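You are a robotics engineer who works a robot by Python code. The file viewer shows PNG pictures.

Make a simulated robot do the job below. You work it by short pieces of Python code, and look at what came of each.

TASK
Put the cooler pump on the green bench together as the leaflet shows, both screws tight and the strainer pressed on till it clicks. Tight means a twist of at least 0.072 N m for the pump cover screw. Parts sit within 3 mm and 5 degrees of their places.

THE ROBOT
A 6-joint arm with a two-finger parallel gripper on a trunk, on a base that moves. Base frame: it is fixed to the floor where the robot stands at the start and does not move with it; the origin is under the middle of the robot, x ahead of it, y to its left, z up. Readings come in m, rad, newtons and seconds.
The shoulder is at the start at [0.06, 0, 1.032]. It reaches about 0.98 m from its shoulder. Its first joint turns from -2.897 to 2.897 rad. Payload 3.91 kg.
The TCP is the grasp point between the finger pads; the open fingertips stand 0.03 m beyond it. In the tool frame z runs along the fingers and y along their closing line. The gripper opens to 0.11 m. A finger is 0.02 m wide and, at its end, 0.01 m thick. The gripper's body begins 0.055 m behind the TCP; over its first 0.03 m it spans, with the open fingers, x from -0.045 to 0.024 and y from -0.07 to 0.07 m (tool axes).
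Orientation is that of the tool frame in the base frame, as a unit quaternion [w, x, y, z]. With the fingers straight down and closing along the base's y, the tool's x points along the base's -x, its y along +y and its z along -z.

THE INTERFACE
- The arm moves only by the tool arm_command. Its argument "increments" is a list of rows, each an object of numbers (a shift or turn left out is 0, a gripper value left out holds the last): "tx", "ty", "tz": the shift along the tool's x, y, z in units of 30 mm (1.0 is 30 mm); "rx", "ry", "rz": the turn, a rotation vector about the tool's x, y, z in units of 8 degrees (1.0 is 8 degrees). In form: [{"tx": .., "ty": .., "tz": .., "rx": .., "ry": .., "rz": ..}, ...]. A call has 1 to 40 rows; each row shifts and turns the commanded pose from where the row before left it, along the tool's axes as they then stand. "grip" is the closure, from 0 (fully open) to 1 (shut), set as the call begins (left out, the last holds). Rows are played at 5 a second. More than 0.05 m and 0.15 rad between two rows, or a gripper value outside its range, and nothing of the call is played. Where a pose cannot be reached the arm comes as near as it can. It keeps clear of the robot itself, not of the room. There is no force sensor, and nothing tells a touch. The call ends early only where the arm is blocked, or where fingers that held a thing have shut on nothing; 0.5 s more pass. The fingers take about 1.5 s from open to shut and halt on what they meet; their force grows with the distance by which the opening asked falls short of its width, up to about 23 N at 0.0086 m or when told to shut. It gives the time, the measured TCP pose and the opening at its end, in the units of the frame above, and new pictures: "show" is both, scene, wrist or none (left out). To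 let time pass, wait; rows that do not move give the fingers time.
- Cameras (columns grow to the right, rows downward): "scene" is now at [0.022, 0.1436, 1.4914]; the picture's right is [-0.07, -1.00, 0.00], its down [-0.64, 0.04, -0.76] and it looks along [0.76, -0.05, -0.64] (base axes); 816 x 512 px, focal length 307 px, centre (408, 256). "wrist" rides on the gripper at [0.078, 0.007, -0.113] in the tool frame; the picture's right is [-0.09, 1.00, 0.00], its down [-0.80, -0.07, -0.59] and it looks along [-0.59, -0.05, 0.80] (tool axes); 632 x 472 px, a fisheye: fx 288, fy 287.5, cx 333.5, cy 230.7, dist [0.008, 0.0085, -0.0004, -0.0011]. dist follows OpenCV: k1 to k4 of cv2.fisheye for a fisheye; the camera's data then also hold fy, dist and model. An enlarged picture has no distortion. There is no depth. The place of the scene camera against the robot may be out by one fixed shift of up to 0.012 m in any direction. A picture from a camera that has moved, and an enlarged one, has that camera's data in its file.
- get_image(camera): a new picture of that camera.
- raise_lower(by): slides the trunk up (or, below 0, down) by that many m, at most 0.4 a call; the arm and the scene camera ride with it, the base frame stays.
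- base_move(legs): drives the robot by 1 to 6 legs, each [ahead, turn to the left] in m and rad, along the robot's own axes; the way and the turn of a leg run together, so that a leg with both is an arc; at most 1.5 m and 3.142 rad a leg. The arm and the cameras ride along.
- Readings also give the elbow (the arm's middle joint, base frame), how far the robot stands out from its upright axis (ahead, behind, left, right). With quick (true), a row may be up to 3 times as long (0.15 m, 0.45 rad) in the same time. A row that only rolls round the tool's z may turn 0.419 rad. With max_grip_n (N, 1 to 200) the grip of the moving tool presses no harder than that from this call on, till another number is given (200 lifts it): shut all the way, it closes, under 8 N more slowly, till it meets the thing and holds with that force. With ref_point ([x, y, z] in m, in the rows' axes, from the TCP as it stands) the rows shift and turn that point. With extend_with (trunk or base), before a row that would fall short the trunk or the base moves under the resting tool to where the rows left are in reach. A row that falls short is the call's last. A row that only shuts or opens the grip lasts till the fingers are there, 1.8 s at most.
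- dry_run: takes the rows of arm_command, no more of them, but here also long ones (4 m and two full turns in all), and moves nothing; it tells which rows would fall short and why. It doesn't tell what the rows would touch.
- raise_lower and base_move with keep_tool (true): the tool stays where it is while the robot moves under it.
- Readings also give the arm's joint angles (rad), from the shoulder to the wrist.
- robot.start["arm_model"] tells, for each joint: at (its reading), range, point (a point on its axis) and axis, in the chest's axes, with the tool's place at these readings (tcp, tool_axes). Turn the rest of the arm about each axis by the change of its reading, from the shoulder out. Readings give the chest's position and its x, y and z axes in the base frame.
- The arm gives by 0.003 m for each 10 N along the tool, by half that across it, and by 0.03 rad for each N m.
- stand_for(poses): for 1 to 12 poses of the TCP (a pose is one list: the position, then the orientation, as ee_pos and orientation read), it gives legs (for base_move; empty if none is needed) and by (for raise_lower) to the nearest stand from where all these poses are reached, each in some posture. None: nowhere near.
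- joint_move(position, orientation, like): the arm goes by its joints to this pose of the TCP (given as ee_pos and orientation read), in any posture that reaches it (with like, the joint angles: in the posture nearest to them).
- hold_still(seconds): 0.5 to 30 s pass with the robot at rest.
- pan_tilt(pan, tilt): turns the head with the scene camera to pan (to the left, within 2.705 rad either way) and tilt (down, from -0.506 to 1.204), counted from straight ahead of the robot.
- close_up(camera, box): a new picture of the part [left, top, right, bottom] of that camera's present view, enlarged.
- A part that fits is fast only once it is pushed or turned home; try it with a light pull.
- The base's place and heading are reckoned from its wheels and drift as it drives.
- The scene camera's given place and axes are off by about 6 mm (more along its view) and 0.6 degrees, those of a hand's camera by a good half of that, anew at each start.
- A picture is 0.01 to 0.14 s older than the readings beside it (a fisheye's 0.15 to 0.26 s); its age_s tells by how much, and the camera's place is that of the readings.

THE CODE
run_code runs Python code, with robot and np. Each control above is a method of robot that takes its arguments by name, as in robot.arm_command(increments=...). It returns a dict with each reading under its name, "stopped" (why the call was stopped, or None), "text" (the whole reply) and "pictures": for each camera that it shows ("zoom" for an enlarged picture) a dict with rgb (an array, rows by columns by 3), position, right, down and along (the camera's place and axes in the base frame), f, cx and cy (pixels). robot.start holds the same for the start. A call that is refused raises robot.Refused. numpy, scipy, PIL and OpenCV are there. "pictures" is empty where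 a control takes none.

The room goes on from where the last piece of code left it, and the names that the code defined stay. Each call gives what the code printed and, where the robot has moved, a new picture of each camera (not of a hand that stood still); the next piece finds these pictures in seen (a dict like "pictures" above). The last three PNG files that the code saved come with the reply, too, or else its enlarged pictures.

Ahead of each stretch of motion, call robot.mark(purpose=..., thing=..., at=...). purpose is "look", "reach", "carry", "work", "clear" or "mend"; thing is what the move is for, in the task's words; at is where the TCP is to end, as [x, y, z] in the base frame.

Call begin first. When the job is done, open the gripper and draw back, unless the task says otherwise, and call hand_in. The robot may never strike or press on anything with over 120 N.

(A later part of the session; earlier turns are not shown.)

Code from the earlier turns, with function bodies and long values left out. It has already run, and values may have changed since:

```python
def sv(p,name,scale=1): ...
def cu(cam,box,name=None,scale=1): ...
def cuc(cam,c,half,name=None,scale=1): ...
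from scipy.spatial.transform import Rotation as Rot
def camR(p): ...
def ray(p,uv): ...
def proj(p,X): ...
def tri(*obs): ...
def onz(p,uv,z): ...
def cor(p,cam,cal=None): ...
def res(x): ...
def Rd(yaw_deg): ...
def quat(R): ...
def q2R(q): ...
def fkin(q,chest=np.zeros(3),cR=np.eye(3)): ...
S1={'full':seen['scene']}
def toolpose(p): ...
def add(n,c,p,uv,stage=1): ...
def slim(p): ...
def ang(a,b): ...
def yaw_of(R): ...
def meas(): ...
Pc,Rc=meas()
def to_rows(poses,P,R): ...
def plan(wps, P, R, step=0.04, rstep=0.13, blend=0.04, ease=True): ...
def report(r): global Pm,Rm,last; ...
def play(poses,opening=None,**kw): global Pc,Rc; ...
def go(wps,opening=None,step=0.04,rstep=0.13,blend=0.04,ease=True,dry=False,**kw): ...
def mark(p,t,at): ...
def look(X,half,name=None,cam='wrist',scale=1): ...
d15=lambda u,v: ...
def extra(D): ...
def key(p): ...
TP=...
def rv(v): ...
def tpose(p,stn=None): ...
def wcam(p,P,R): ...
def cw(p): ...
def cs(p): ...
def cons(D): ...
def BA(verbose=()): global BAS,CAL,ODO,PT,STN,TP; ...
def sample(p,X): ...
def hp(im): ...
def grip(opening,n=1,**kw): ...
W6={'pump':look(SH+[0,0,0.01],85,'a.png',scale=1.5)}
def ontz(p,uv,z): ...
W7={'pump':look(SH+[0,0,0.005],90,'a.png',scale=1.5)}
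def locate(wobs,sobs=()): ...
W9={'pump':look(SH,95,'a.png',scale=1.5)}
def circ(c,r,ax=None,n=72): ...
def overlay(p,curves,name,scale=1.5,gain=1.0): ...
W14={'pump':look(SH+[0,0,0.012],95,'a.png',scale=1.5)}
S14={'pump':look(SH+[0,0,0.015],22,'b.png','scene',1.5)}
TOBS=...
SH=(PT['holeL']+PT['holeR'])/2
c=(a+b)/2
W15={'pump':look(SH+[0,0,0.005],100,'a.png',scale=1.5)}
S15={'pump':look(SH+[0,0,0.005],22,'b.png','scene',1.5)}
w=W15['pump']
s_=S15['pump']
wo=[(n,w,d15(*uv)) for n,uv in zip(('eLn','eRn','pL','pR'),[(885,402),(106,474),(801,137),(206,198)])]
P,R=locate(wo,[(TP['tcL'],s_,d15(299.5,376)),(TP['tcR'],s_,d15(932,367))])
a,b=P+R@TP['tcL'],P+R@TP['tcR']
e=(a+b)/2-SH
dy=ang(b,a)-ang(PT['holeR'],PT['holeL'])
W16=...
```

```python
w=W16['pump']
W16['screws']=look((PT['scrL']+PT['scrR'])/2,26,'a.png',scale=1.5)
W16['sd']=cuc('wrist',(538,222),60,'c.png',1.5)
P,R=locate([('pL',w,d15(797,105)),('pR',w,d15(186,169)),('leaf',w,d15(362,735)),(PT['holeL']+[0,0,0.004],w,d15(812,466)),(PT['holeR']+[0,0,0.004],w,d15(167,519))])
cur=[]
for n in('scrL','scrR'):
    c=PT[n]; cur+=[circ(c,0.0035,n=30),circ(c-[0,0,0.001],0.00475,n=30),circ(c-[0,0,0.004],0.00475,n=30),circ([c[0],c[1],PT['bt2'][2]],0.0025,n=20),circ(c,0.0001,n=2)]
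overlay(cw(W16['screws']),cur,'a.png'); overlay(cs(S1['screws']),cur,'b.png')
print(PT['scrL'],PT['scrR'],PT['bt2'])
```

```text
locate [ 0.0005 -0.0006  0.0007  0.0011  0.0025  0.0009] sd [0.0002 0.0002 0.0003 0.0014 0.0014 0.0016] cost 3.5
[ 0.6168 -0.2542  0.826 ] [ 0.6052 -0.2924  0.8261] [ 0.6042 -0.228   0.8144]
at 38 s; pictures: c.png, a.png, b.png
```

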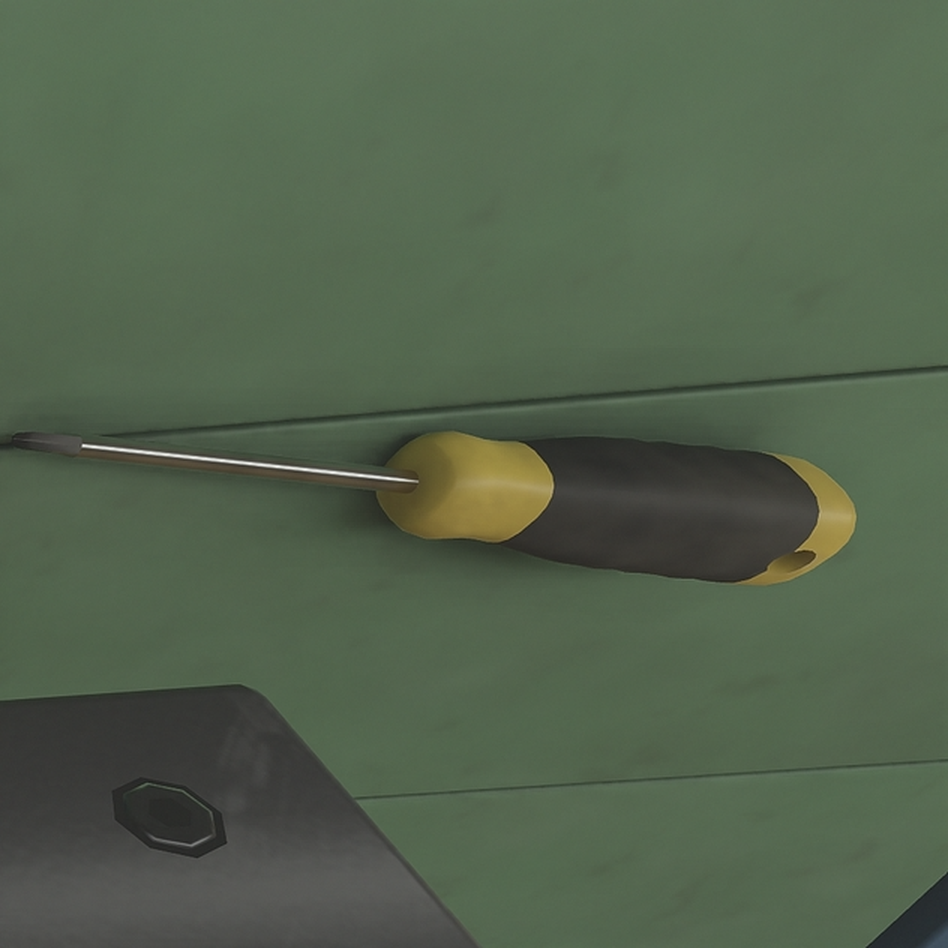

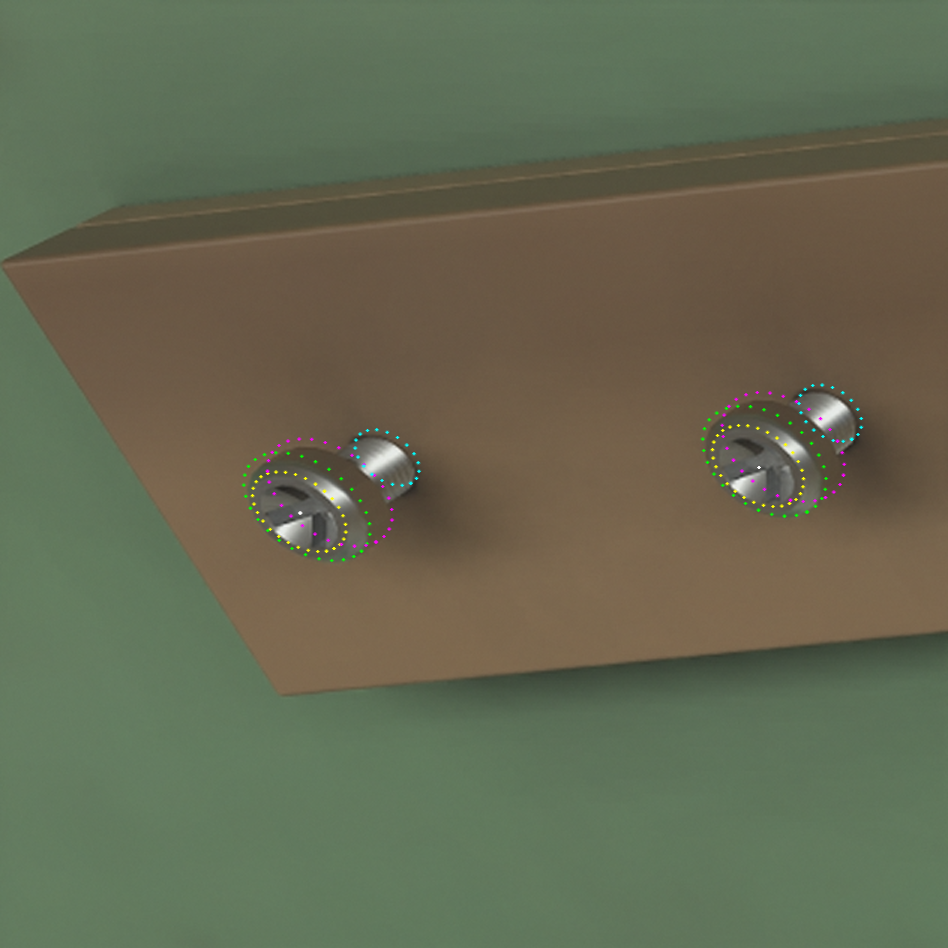

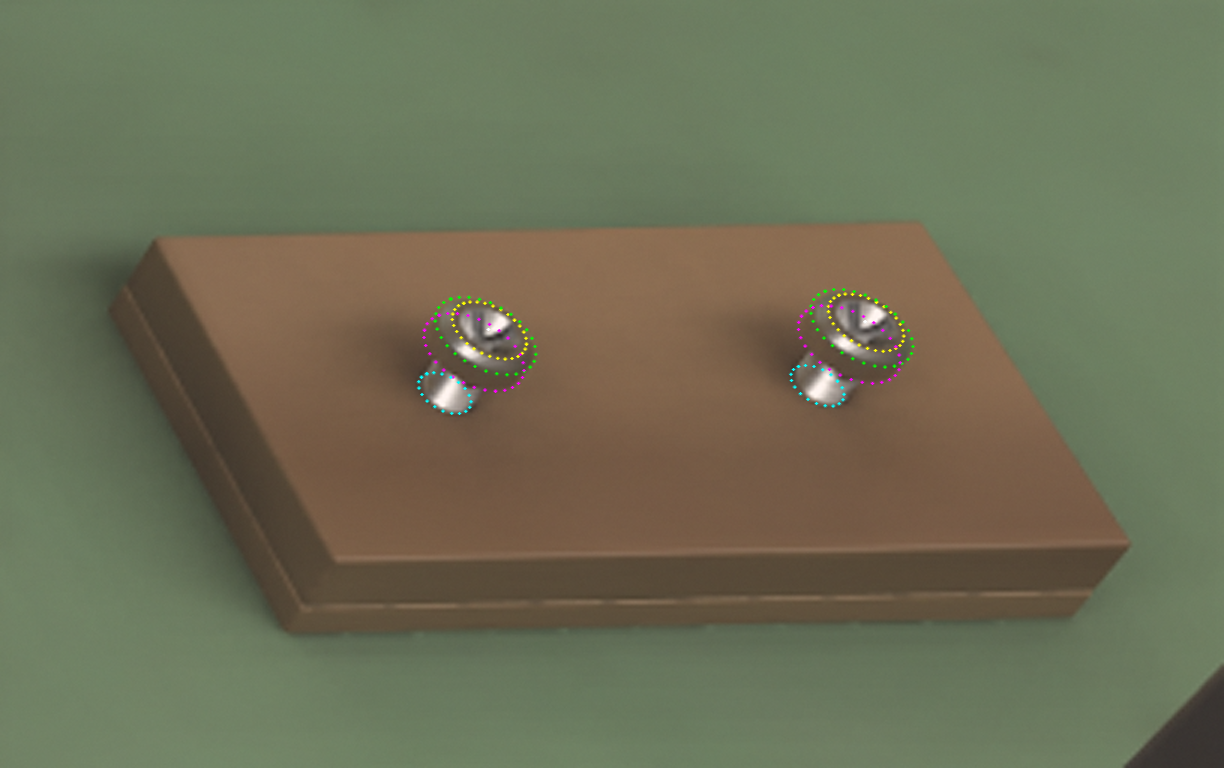

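```python
p0=Pc.copy()
mark('clear','pump cover',[p0[0],p0[1],1.0])
play([(np.array([p0[0],p0[1],z]),Rc) for z in (0.9665,0.9675,0.9675,0.970,0.983,1.0)],opening=0.044)
S17={'pump':look(SH+[0,0,0.005],20,'b.png','scene',1.5)}
gS=np.array([PT['scrL'][0],PT['scrL'][1],0.8502])
mark('reach','pump cover screw',gS)
go([(np.array([0.635,-0.18,1.01]),Rd(15)),(gS+[0,0,0.10],Rd(55)),(gS+[0,0,0.016],Rd(73))],opening=0.022,blend=0.05,rstep=0.14)
W18={'scr':look(PT['scrL'],45,'a.png',scale=1.5)}
W18['blk']=look((PT['scrL']+PT['scrR'])/2-[0,0,0.01],90,'c.png',scale=1.5)
print(proj(cw(W18['scr']),[PT['scrL']])*1.5,proj(cw(W18['blk']),[PT[n] for n in('scrL','scrR','bt1','bt2')])*1.5)
```

```text
t 39.4 stopped None open 0.044 q [0.513, 0.195, 0.0, 2.08, -0.003, 0.866, -0.457] trunk [-0.457, 0.153]
 cmd [ 0.6563 -0.0881  1.    ] -16.85 meas [ 0.6572 -0.0887  1.0016] -17.12 err mm [ 0.89 -0.65  1.55] rot err [-0.001   0.001  -0.0047] ee [0.6564, -0.0882, 1.0007]
t 42.6 stopped None open 0.0221 q [0.799, 0.625, 0.0, 1.833, -0.002, 0.688, -2.311] trunk [-0.457, 0.153]
 cmd [ 0.6168 -0.2542  0.8662] 73.0 meas [ 0.6173 -0.2546  0.8665] 72.7 err mm [ 0.57 -0.39  0.28] rot err [ 0.002   0.0018 -0.0053] ee [0.6166, -0.2534, 0.8663]
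[[470.9627 487.6708]] [[498.3375 718.5491]
 [456.2207 386.1962]
 [619.5203 112.3036]
 [652.1204 802.0094]]
at 43 s; pictures: scene, wrist, b.png, a.png, c.png
```

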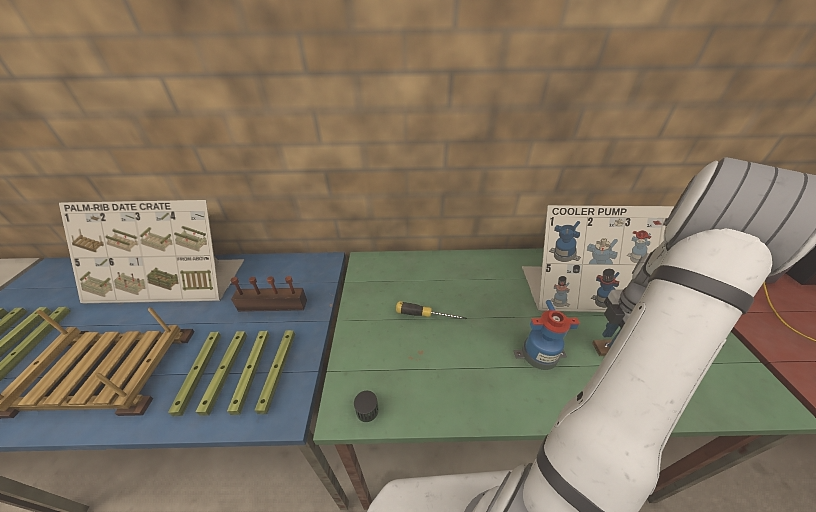

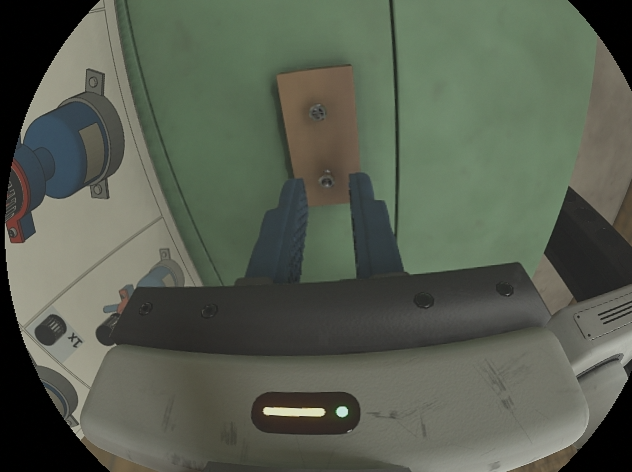

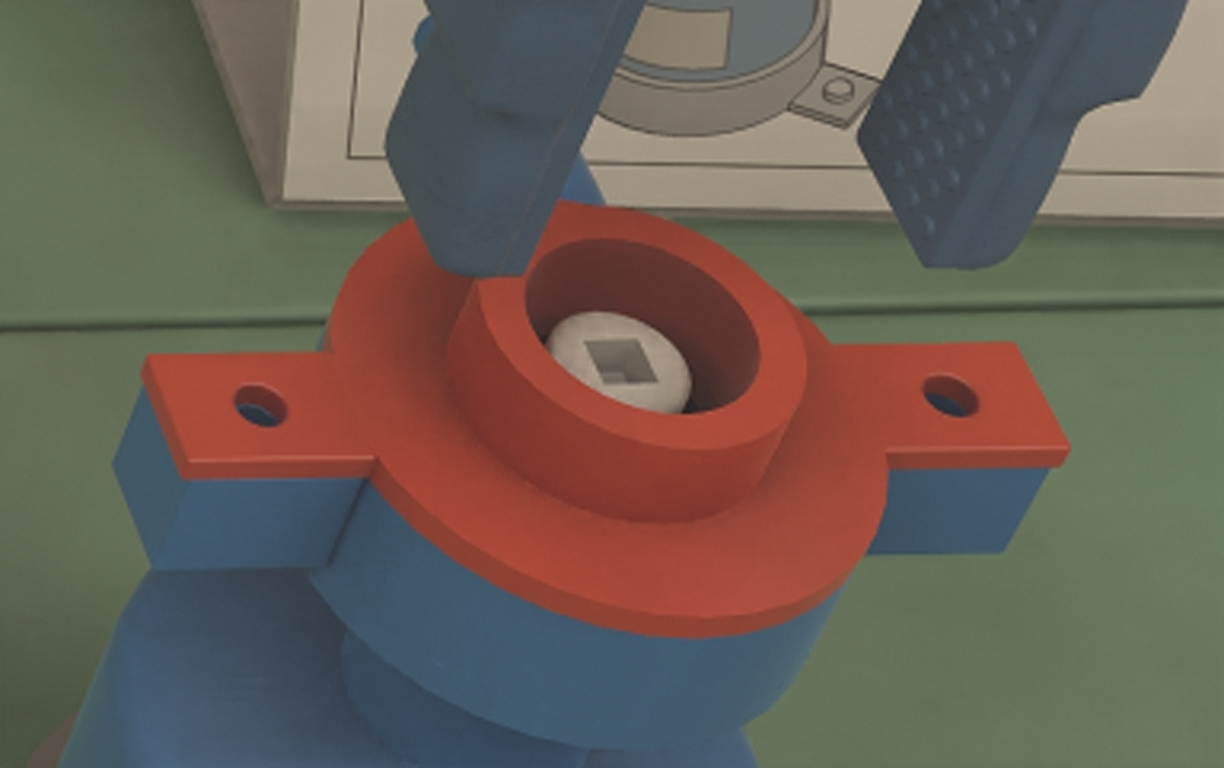

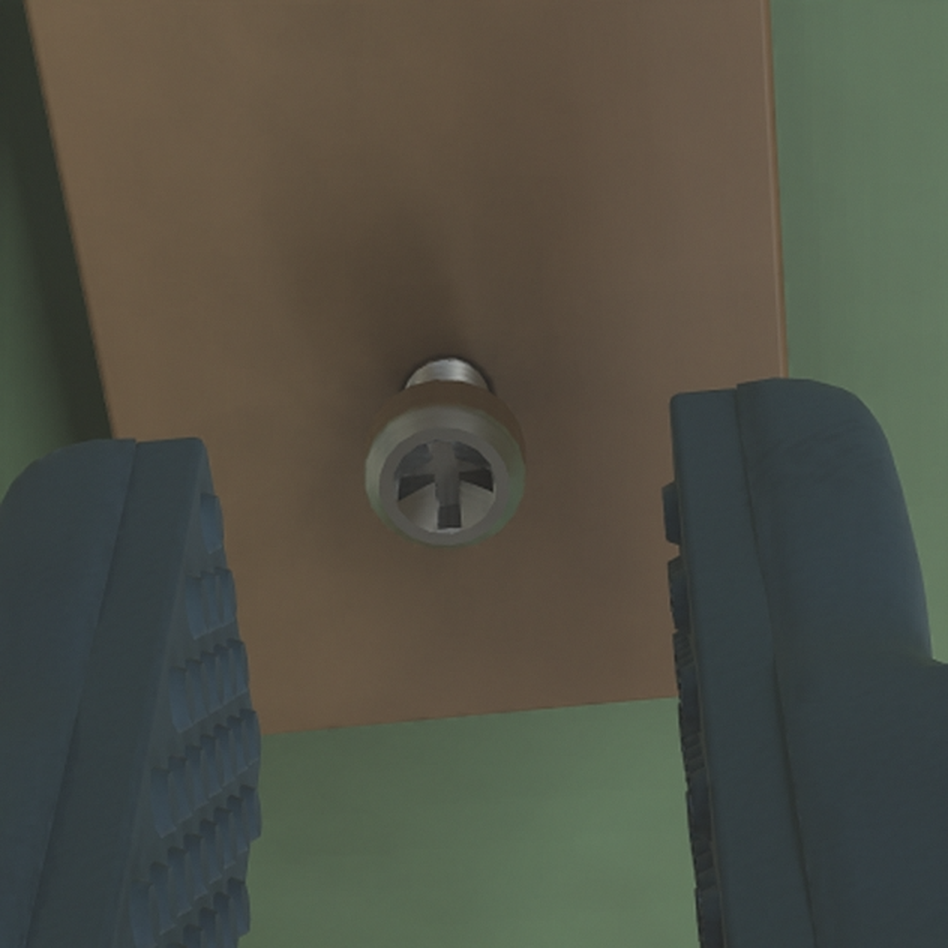

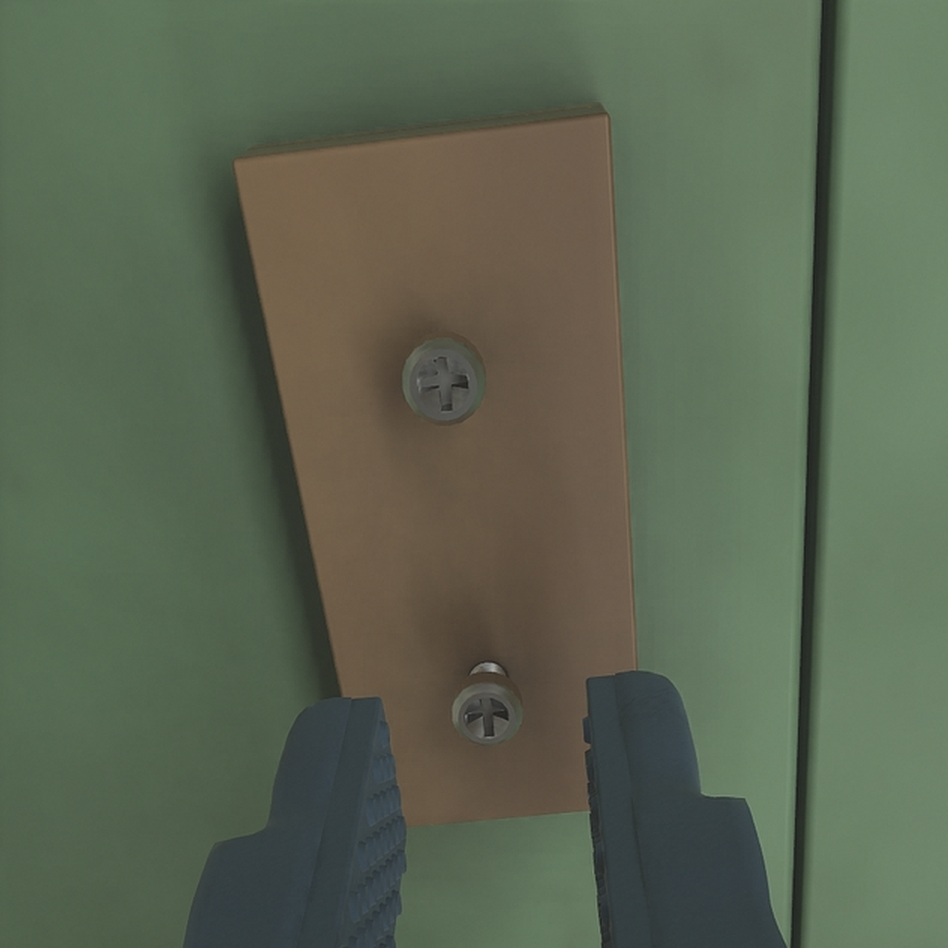

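```python
add('scrL','wrist',W18['scr'],d15(444,484)); add('scrR','wrist',W18['blk'],d15(444,382)); add('bt1','wrist',W18['blk'],d15(608,114))
w=W16['pump']
for n,uv in (('pL',(797,105)),('pR',(186,169)),('leaf',(362,735)),('chL',(812,466)),('chR',(167,519))): add(n,'wrist',w,d15(*uv))
add('chL','scene',S17['pump'],d15(261.5,405)); add('chR','scene',S17['pump'],d15(950.5,395))
add('scrL','wrist',W16['screws'],d15(757,469)); add('scrR','wrist',W16['screws'],d15(297,516))
S18={'scr':look(PT['scrL']+[0,0,0.01],16,'b.png','scene',1.5)}
BA(['scrL','scrR','chL','chR','holeL','holeR','fL','fR'])
P,R=tpose(W18['scr']); print(R.T@(PT['scrL']-P),P-Pc)
```

```text
cost 63.87747065659706 n 278
[-0.0052 -0.0029 -0.0178 -0.0018 -0.0083  0.0082] [0.0009 0.0009 0.001  0.0008 0.0009 0.001 ]
[ 0.0028 -0.0021  0.0095 -0.0067 -0.003   0.0075] [0.0003 0.0005 0.0007 0.0012 0.0012 0.0012]
 stn [0.3453 0.0798 1.319 ] [-0.0009 -0.0004  0.0001 -0.0003  0.0011 -0.0005] [0.0004 0.0004 0.0004 0.0009 0.001  0.0009]
 stn [0.6463 0.2095 1.3186] [ 0.0001  0.      0.0002 -0.0001  0.0009  0.0003] [0.0004 0.0004 0.0004 0.001  0.001  0.0009]
 stn [ 0.5801 -0.1015  1.1376] [-0.0003 -0.0001  0.0005  0.0005 -0.0007 -0.0008] [0.0003 0.0003 0.0003 0.0011 0.0011 0.001 ]
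 stn [ 0.5794 -0.0974  1.0993] [ 0.0005 -0.     -0.0005  0.0014 -0.0004 -0.0001] [0.0003 0.0003 0.0003 0.0013 0.0013 0.0012]
 stn [ 0.5794 -0.0981  1.0733] [ 0.0002 -0.0003  0.      0.001  -0.0013  0.0004] [0.0003 0.0003 0.0003 0.0013 0.0013 0.0012]
 stn [ 0.5839 -0.0588  1.1062] [ 0.0008  0.0009 -0.0002  0.0008  0.0005  0.0006] [0.0003 0.0003 0.0004 0.0015 0.0014 0.0014]
 stn [ 0.5874 -0.327   0.9794] [-0.0008  0.0003  0.0001 -0.0001  0.0003  0.0006] [0.0004 0.0005 0.0006 0.002  0.002  0.0019]
 stn [ 0.5839 -0.0581  1.0808] [ 0.0004 -0.0003  0.0002 -0.0002  0.0005 -0.0004] [0.0003 0.0004 0.0004 0.0016 0.0015 0.0012]
 stn [1.0209 0.2116 1.    ] [-0.0006 -0.0001  0.0009 -0.0055  0.0008  0.0002] [0.0004 0.0004 0.0004 0.0014 0.0019 0.0014]
 stn [1.0189 0.2112 0.9581] [-0.     -0.0005 -0.0008  0.0026 -0.0006 -0.0007] [0.0004 0.0004 0.0004 0.0015 0.002  0.0015]
 stn [1.017  0.1256 0.9583] [ 0.0003  0.0012 -0.0009  0.0012 -0.0004 -0.0002] [0.0004 0.0005 0.0005 0.0018 0.002  0.0016]
 stn [0.9736 0.0274 0.9739] [ 0.0004 -0.0008  0.0002 -0.0004 -0.0002 -0.0001] [0.0004 0.0004 0.0005 0.002  0.002  0.0018]
holeL [ 0.6686 -0.0496  0.9332] [0.0004 0.0003 0.0008] res [0.4 0.9 0.4 0.4 0.1 0.4 0.3 0.8 0.7 0.2]
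holeR [ 0.6449 -0.1282  0.9332] [0.0004 0.0004 0.0008] res [0.7 0.7 0.4 0.7 0.5 0.4 0.7 0.2 0.1 0.6]
scrL [ 0.6173 -0.2543  0.8258] [0.0005 0.0005 0.0009] res [0.8 0.3 0.4 0.7 0.4 0.6 0.4]
scrR [ 0.6057 -0.2927  0.8257] [0.0005 0.0005 0.0009] res [0.7 0.5 1.2 0.6 0.3 0.7 0.3]
chL [ 0.6685 -0.0494  0.9372] [0.0006 0.0004 0.001 ] res [0.1 0.2]
chR [ 0.6442 -0.1274  0.9375] [0.0009 0.0012 0.0018] res [0.2 0.3]
fL [0.0093 0.0009 0.0295] [0.0004 0.0002 0.0007] res [0.7 0.6 0.5 1.7 0.8]
fR [ 0.0093 -0.0007  0.0295] [0.0004 0.0002 0.0007] res [0.8 0.5 0.5 1.6 0.7]
[-0.0002 -0.0008  0.0408] [-0.0002 -0.0001  0.0004]
at 43 s; pictures: b.png
```

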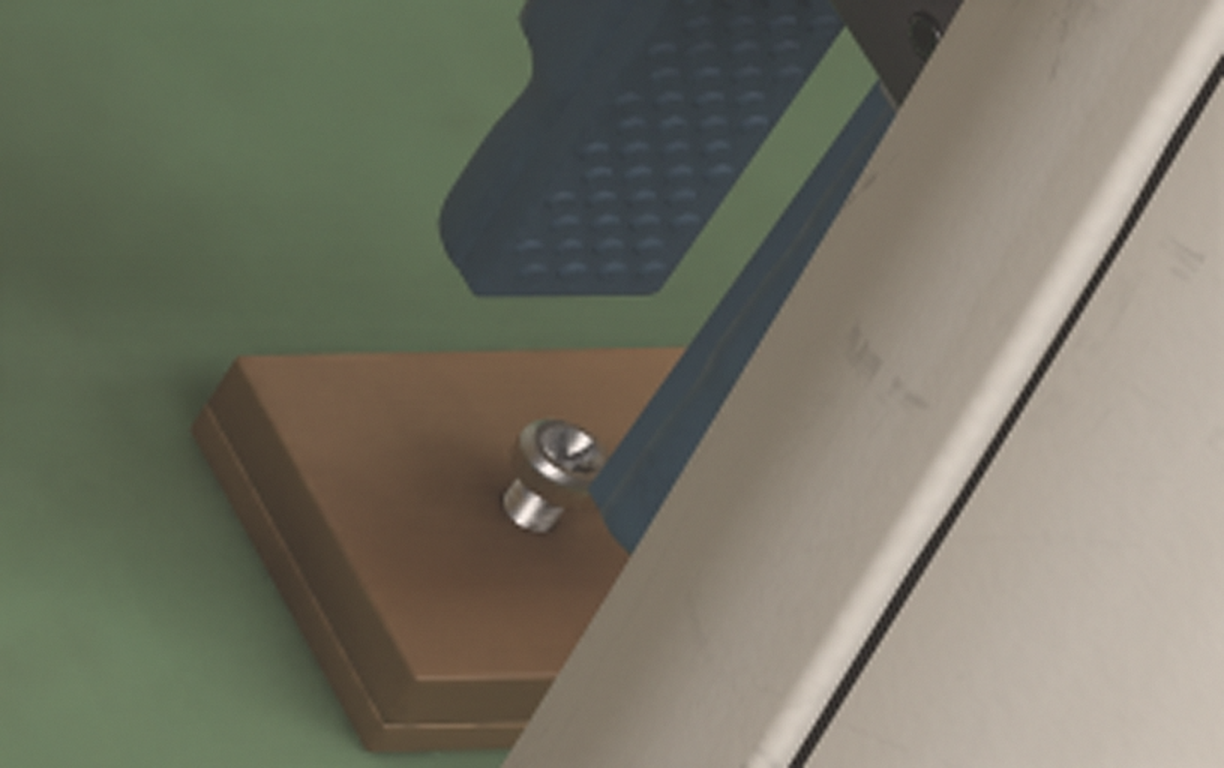

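```python
print(proj(cs(S18['scr']),[P+R@(TP['fR']+[0,-0.011,0]),P+R@(TP['fR2']+[0,-0.011,0])])*1.5)
TOBS+=[('fR','scene',S18['scr'],d15(655,294),W18['scr'],-0.01105),('fR2','scene',S18['scr'],d15(477,296),W18['scr'],-0.01105)]
d=PT['scrL']+[0,0,0.0246]-P
go([(Pc+d,Rc)],step=0.012,opening=0.016)
W19={'scr':look(PT['scrL'],40,'a.png',scale=1.5)}
S19={'scr':look(PT['scrL']+[0,0,0.01],16,'b.png','scene',1.5)}
def tproj(p,X): return proj(wcam(p,np.zeros(3),np.eye(3)),X)
print(proj(cw(W19['scr']),[PT['scrL']])*1.5,tproj(W19['scr'],[0,0,0.0246])*1.5)
```

```text
[[652.3945 296.9407]
 [472.1921 299.3918]]
t 43.6 stopped None open 0.016 q [0.798, 0.656, 0.0, 1.831, -0.002, 0.656, -2.318] trunk [-0.457, 0.153]
 cmd [ 0.6175 -0.2542  0.85  ] 73.0 meas [ 0.6187 -0.2547  0.8498] 73.18 err mm [ 1.23 -0.52 -0.15] rot err [0.0005 0.0028 0.0031] ee [0.6187, -0.2547, 0.8494]
[[471.016  489.7585]] [[439.2307 486.997 ]]
at 44 s; pictures: scene, wrist, a.png, b.png
```

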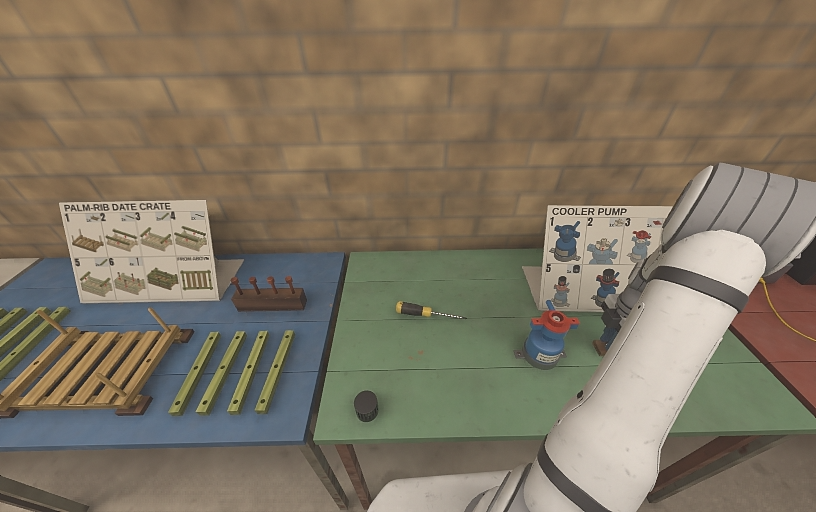

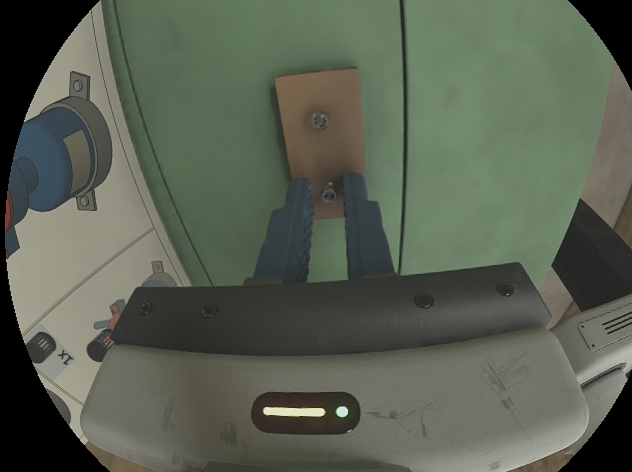

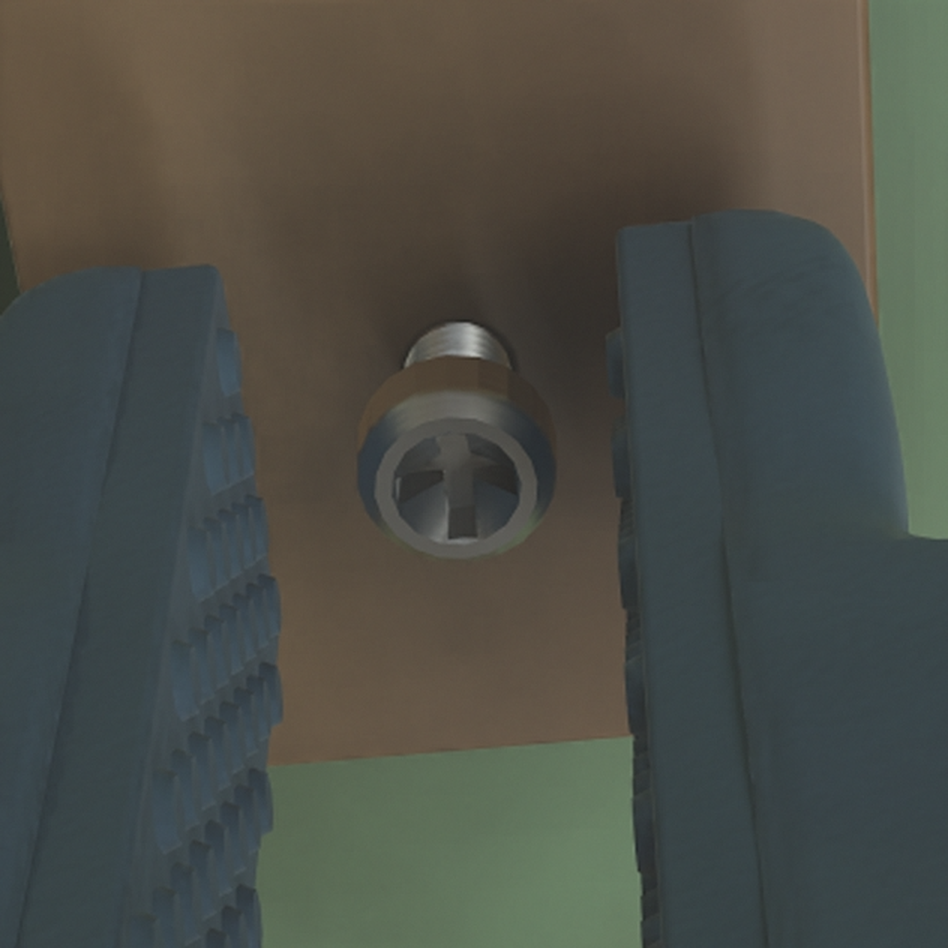

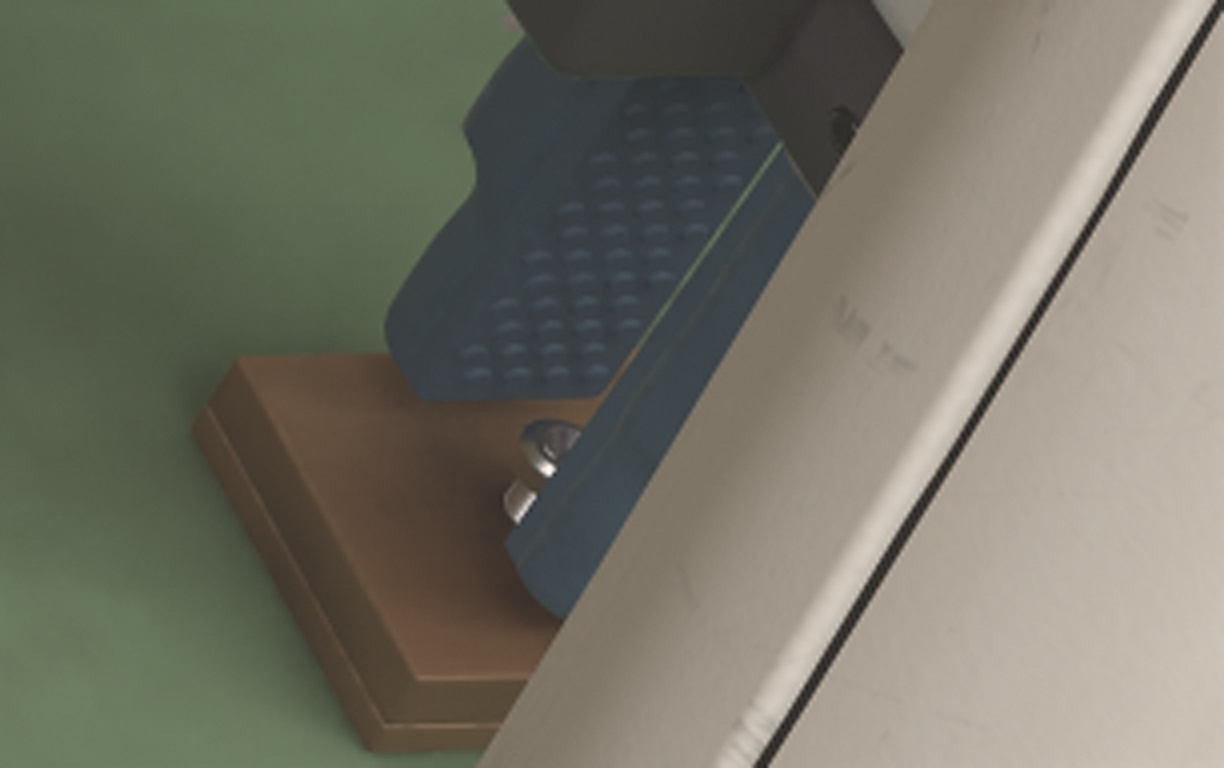

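```python
r=play([(Pc+Rc@[0,0.0007,0],Rc)]*4,opening=0.0,max_grip_n=14)
W20={'scr':look(PT['scrL'],40,'a.png',scale=1.5)}
print(tproj(W20['scr'],[0,0,0.0246])*1.5)
```

```text
t 45.0 stopped None open 0.0085 q [0.799, 0.654, 0.0, 1.833, -0.002, 0.656, -2.318] trunk [-0.457, 0.153]
 cmd [ 0.6168 -0.254   0.85  ] 73.0 meas [ 0.6185 -0.255   0.8506] 73.29 err mm [ 1.67 -0.99  0.63] rot err [0.0012 0.0017 0.005 ] ee [0.6168, -0.2539, 0.8504]
[[439.2307 486.997 ]]
at 45 s; pictures: scene, wrist, a.png
```

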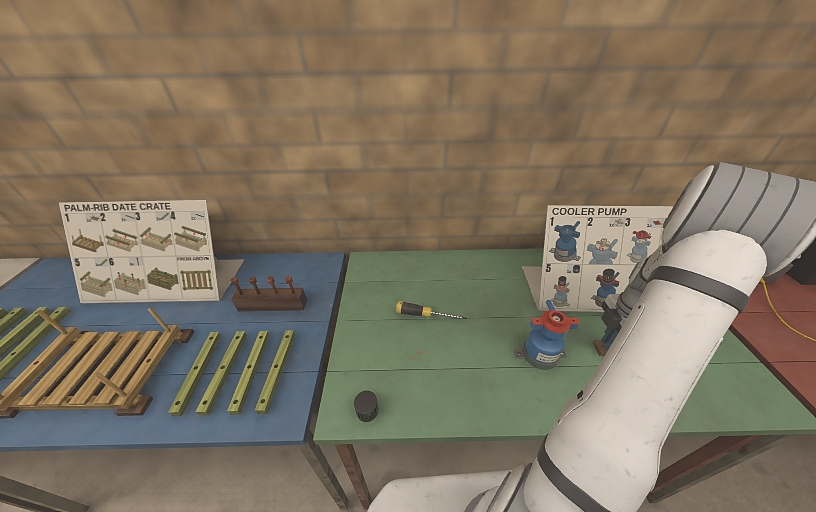

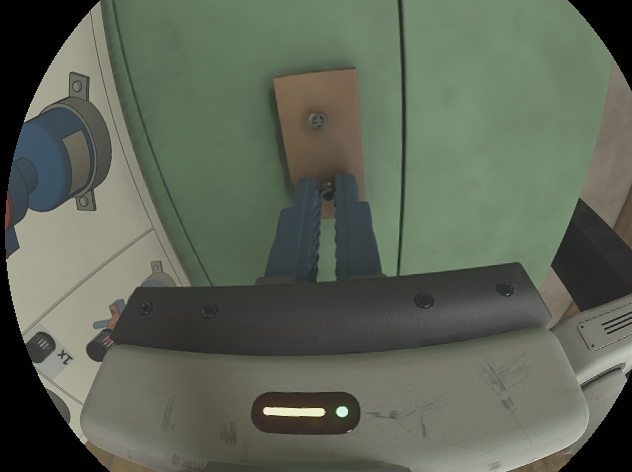

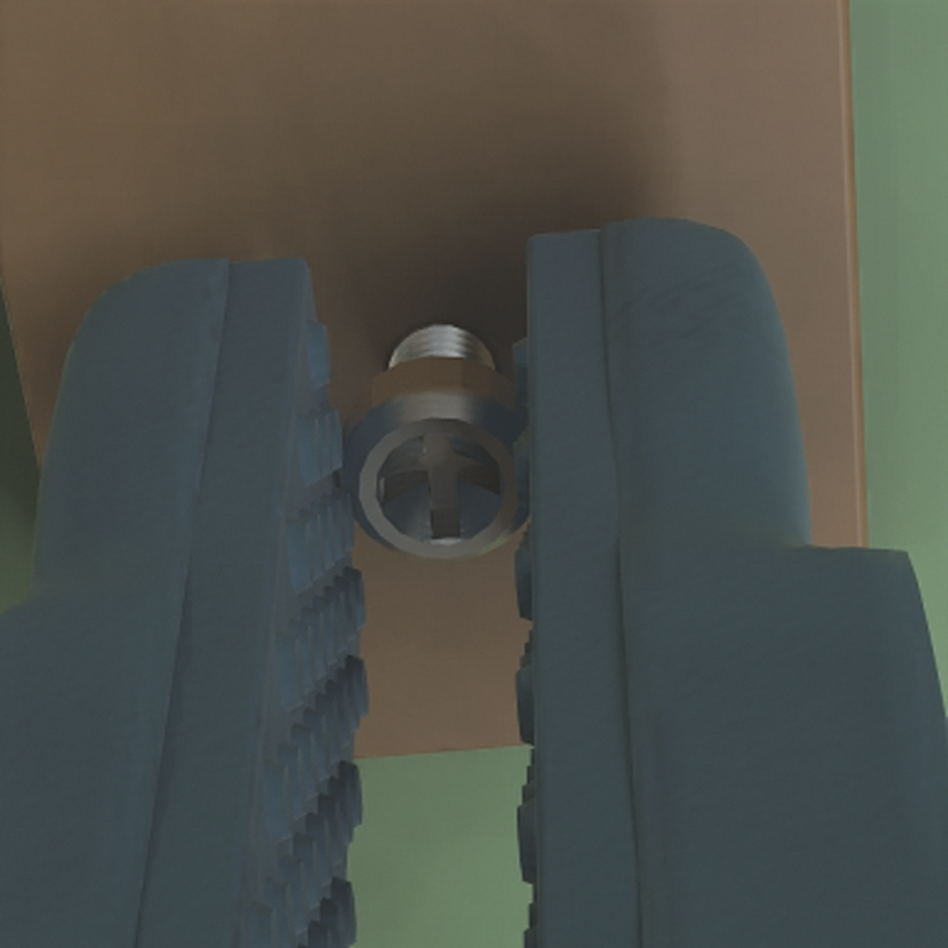

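```python
HL=np.array([PT['holeL'][0],PT['holeL'][1],0.9372]); HR=np.array([PT['holeR'][0],PT['holeR'][1],0.9372])
mark('carry','pump cover screw',HL+[0,0,0.04])
p0=Pc.copy(); R_=Rc.copy()
poses=[(p0+[0,0,z],R_) for z in (0.002,0.007,0.016)]
poses+=plan([(p0+[0,0.005,0.13],Rd(85)),(np.array([0.64,-0.15,1.035]),Rd(105)),(HL+[-0.002,-0.004,0.095],Rd(123)),(HL+[0,-0.0005,0.056],Rd(127))],poses[-1][0],R_,blend=0.05)
print(robot.dry_run(increments=to_rows(poses,Pc,Rc))['text'])
play(poses)
W21={'scr':look(HL+[0,0,0.012],45,'a.png',scale=1.5),'pump':look(SH+[0,0,0.01],110,'c.png',scale=1.5)}
S21={'scr':look(HL+[0,0,0.012],16,'b.png','scene',1.5)}
print(tproj(W21['scr'],[[0,0,0.0246],[0,0,0.0446]])*1.5,proj(cw(W21['scr']),HL)*1.5,proj(cs(S21['scr']),[HL,Pm+Rm@[0,0,0.0246],Pm+Rm@[0,0,0.0446]])*1.5)
```

```text
every row is in reach
t 48.4 stopped None open 0.0085 q [0.429, 0.173, 0.0, 2.136, -0.002, 0.831, -2.89] trunk [-0.457, 0.153]
 cmd [ 0.6686 -0.0501  0.9932] 127.0 meas [ 0.6694 -0.0514  0.9938] 127.06 err mm [ 0.87 -1.28  0.59] rot err [-0.0022 -0.0015  0.0011] ee [0.6685, -0.0513, 0.9932]
[[476.389  637.5851]
 [481.2108 459.8341]] [[481.056  401.6271]] [[570.4591 456.3192]
 [672.2604 226.5946]
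 [614.8423 363.7748]]
at 48 s; pictures: scene, wrist, a.png, c.png, b.png
```

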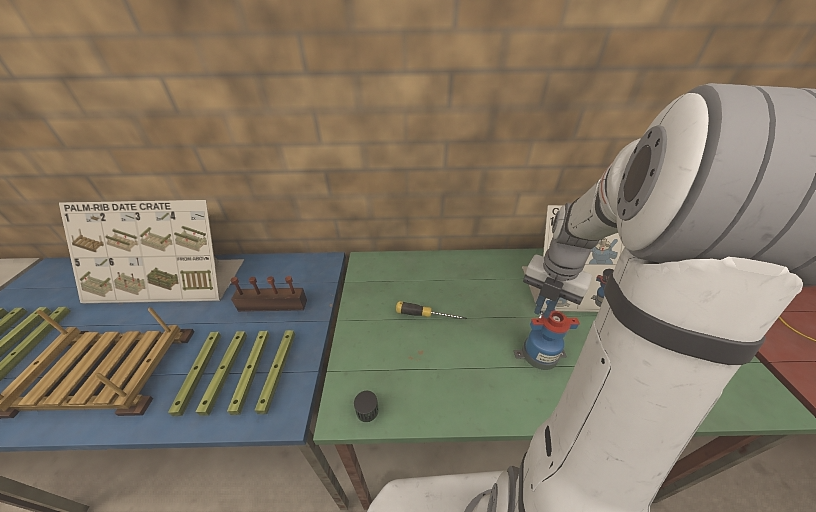

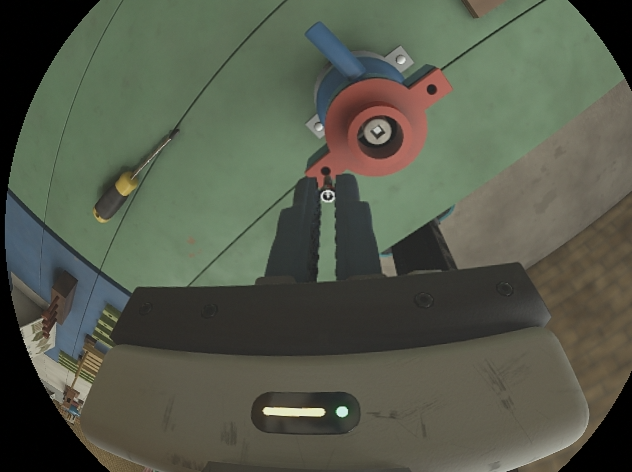

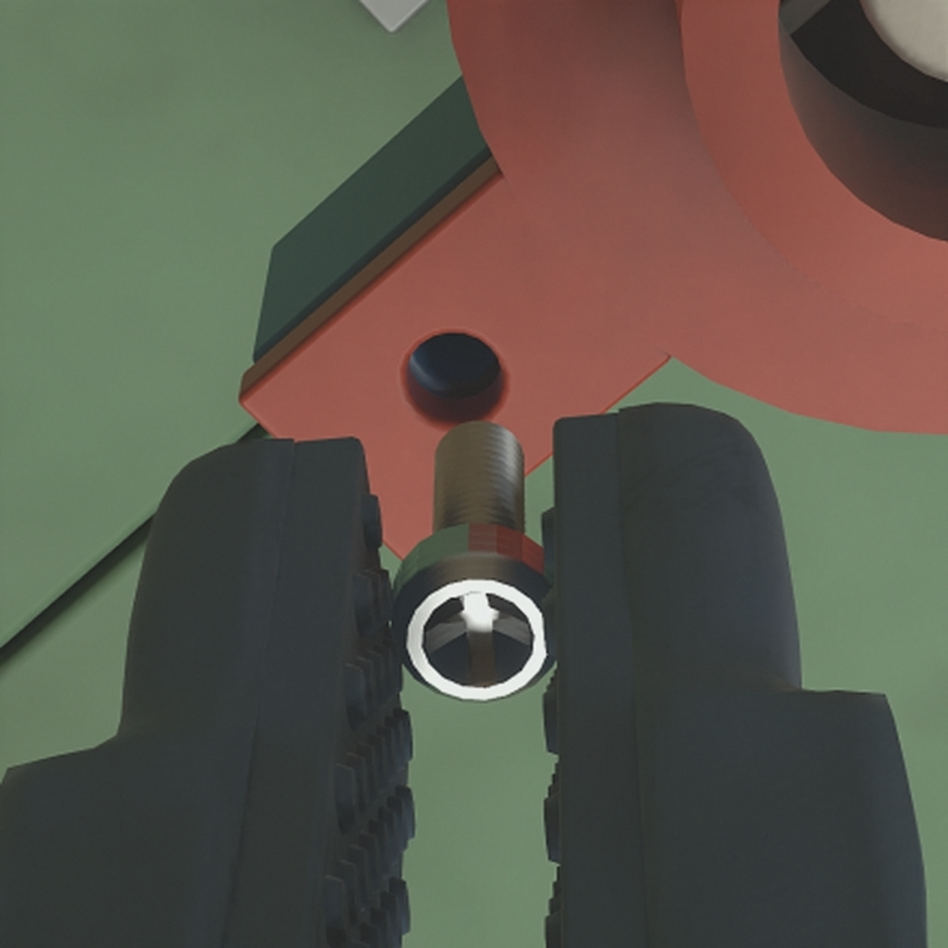

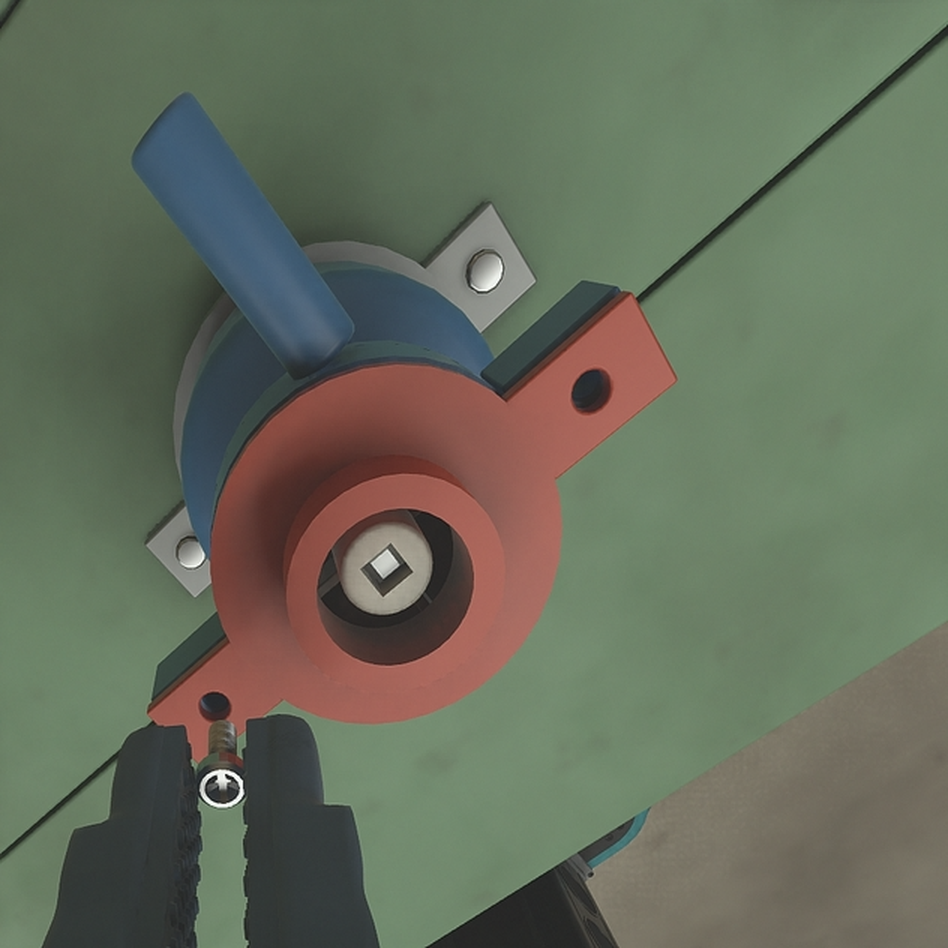

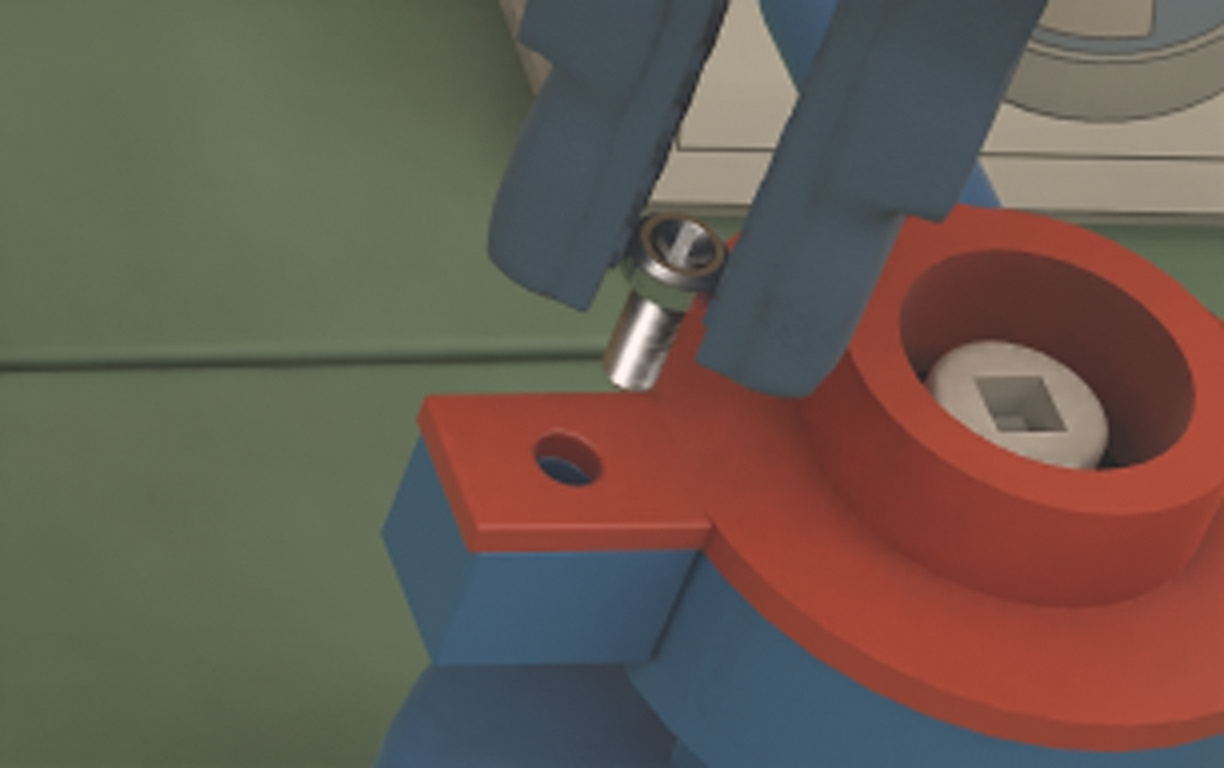

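```python
w=W21['scr']; s_=S21['scr']
add('chL','wrist',w,d15(455,378))
for n,uv in (('chR',(591,390)),('pR',(537,280)),('pL',(194,597)),('shaft',(385,566))): add(n,'wrist',W21['pump'],d15(*uv))
add('chL','scene',s_,d15(568,459))
TP['sh']=np.array([0,0,0.0246]); TP['st']=np.array([0,0,0.0446])
TOBS+=[('sh','wrist',w,d15(477,640),w,0),('sh','scene',s_,d15(683,245),w,0),('st','wrist',w,d15(480,459),w,0),('st','scene',s_,d15(631,369),w,0),('fR2','scene',s_,d15(586,311),w,-0.00425)]
BA(['chL','chR','holeL','holeR','sh','st','fL','fR','fR2'])
P,R=tpose(w); print(P+R@TP['sh']-PT['holeL'],P+R@TP['st']-PT['holeL'],P-Pc,Rot.from_matrix(R@Rc.T).as_rotvec())
```

```text
cost 82.99068471053073 n 298
[-0.0052 -0.0032 -0.0174 -0.0019 -0.0084  0.009 ] [0.0008 0.0009 0.0009 0.0007 0.0009 0.0009]
[ 0.0029 -0.0018  0.0096 -0.0068 -0.003   0.0084] [0.0003 0.0005 0.0006 0.0011 0.0011 0.0011]
 stn [0.3453 0.0798 1.319 ] [-0.0007 -0.0005 -0.0001 -0.0001  0.0013 -0.0002] [0.0004 0.0004 0.0004 0.0009 0.001  0.0009]
 stn [0.6463 0.2095 1.3186] [ 0.0002 -0.0001  0.0001  0.0001  0.001   0.0006] [0.0004 0.0004 0.0004 0.0009 0.001  0.0009]
 stn [ 0.5801 -0.1015  1.1376] [-0.0003 -0.0002  0.0002  0.0004 -0.001  -0.0006] [0.0003 0.0003 0.0003 0.0011 0.0011 0.0009]
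 stn [ 0.5794 -0.0974  1.0993] [ 0.0006 -0.     -0.0008  0.0012 -0.0005 -0.    ] [0.0003 0.0003 0.0003 0.0013 0.0012 0.0012]
 stn [ 0.5794 -0.0981  1.0733] [ 0.0003 -0.0003 -0.0002  0.0007 -0.0014  0.0005] [0.0003 0.0003 0.0003 0.0013 0.0013 0.0012]
 stn [ 0.5839 -0.0588  1.1062] [ 0.0008  0.001  -0.0005  0.001   0.0004  0.0008] [0.0003 0.0003 0.0004 0.0014 0.0013 0.0014]
 stn [ 0.7104 -0.1177  1.107 ] [-0.0012 -0.0002  0.0016 -0.0005  0.0014 -0.002 ] [0.0005 0.0004 0.0004 0.0017 0.0018 0.0019]
 stn [ 0.5874 -0.327   0.9794] [-0.0005  0.0001  0.0004  0.     -0.0001  0.0009] [0.0004 0.0004 0.0004 0.002  0.002  0.0018]
 stn [ 0.5839 -0.0581  1.0808] [ 0.0006 -0.     -0.0003 -0.001   0.0009 -0.0005] [0.0003 0.0003 0.0004 0.0013 0.0014 0.0011]
 stn [1.0209 0.2116 1.    ] [-0.0005 -0.0001  0.001  -0.0054  0.0008  0.0002] [0.0004 0.0004 0.0004 0.0014 0.0019 0.0014]
 stn [1.0189 0.2112 0.9581] [ 0.0001 -0.0005 -0.0008  0.0026 -0.0007 -0.0007] [0.0004 0.0004 0.0004 0.0015 0.002  0.0015]
 stn [1.017  0.1256 0.9583] [ 0.0004  0.0012 -0.0009  0.0013 -0.0004 -0.0002] [0.0004 0.0005 0.0005 0.0018 0.002  0.0016]
 stn [0.9736 0.0274 0.9739] [ 0.0004 -0.0007  0.0001 -0.0003 -0.0002 -0.0001] [0.0004 0.0004 0.0005 0.002  0.002  0.0018]
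holeL [ 0.669  -0.0494  0.9331] [0.0003 0.0003 0.0008] res [0.3 0.7 0.4 0.3 0.2 0.3 0.3 0.8 0.7 0.2]
holeR [ 0.6452 -0.128   0.9331] [0.0003 0.0003 0.0008] res [0.7 0.6 0.4 0.7 0.5 0.3 0.7 0.3 0.1 0.6]
chL [ 0.6688 -0.0492  0.937 ] [0.0003 0.0003 0.0008] res [0.8 0.7 1.2 0.6]
chR [ 0.6449 -0.1271  0.9369] [0.0004 0.0004 0.0008] res [1.2 1.6 2.6]
fL [0.0089 0.001  0.0295] [0.0003 0.0002 0.0007] res [0.9 0.7 0.6 1.7 0.9]
fR [ 0.0089 -0.0007  0.0295] [0.0003 0.0002 0.0007] res [0.8 0.4 0.4 1.7 0.8 0.2]
fR2 [-0.0101 -0.0007  0.0297] [0.0003 0.0002 0.0007] res [0.4 0.6 0.7 0.9 1.2]
sh [-0.0013 -0.      0.026 ] [0.0003 0.0002 0.0008] res [0.2 0.3]
st [-0.0005 -0.      0.0449] [0.0003 0.0002 0.0008] res [0.3 0.5]
[-0.0015 -0.0012  0.0363] [-0.001  -0.0019  0.0174] [-0.0003 -0.0015  0.0022] [-0.0027 -0.     -0.0009]
at 48 s; pictures: none, as the robot has not moved
```

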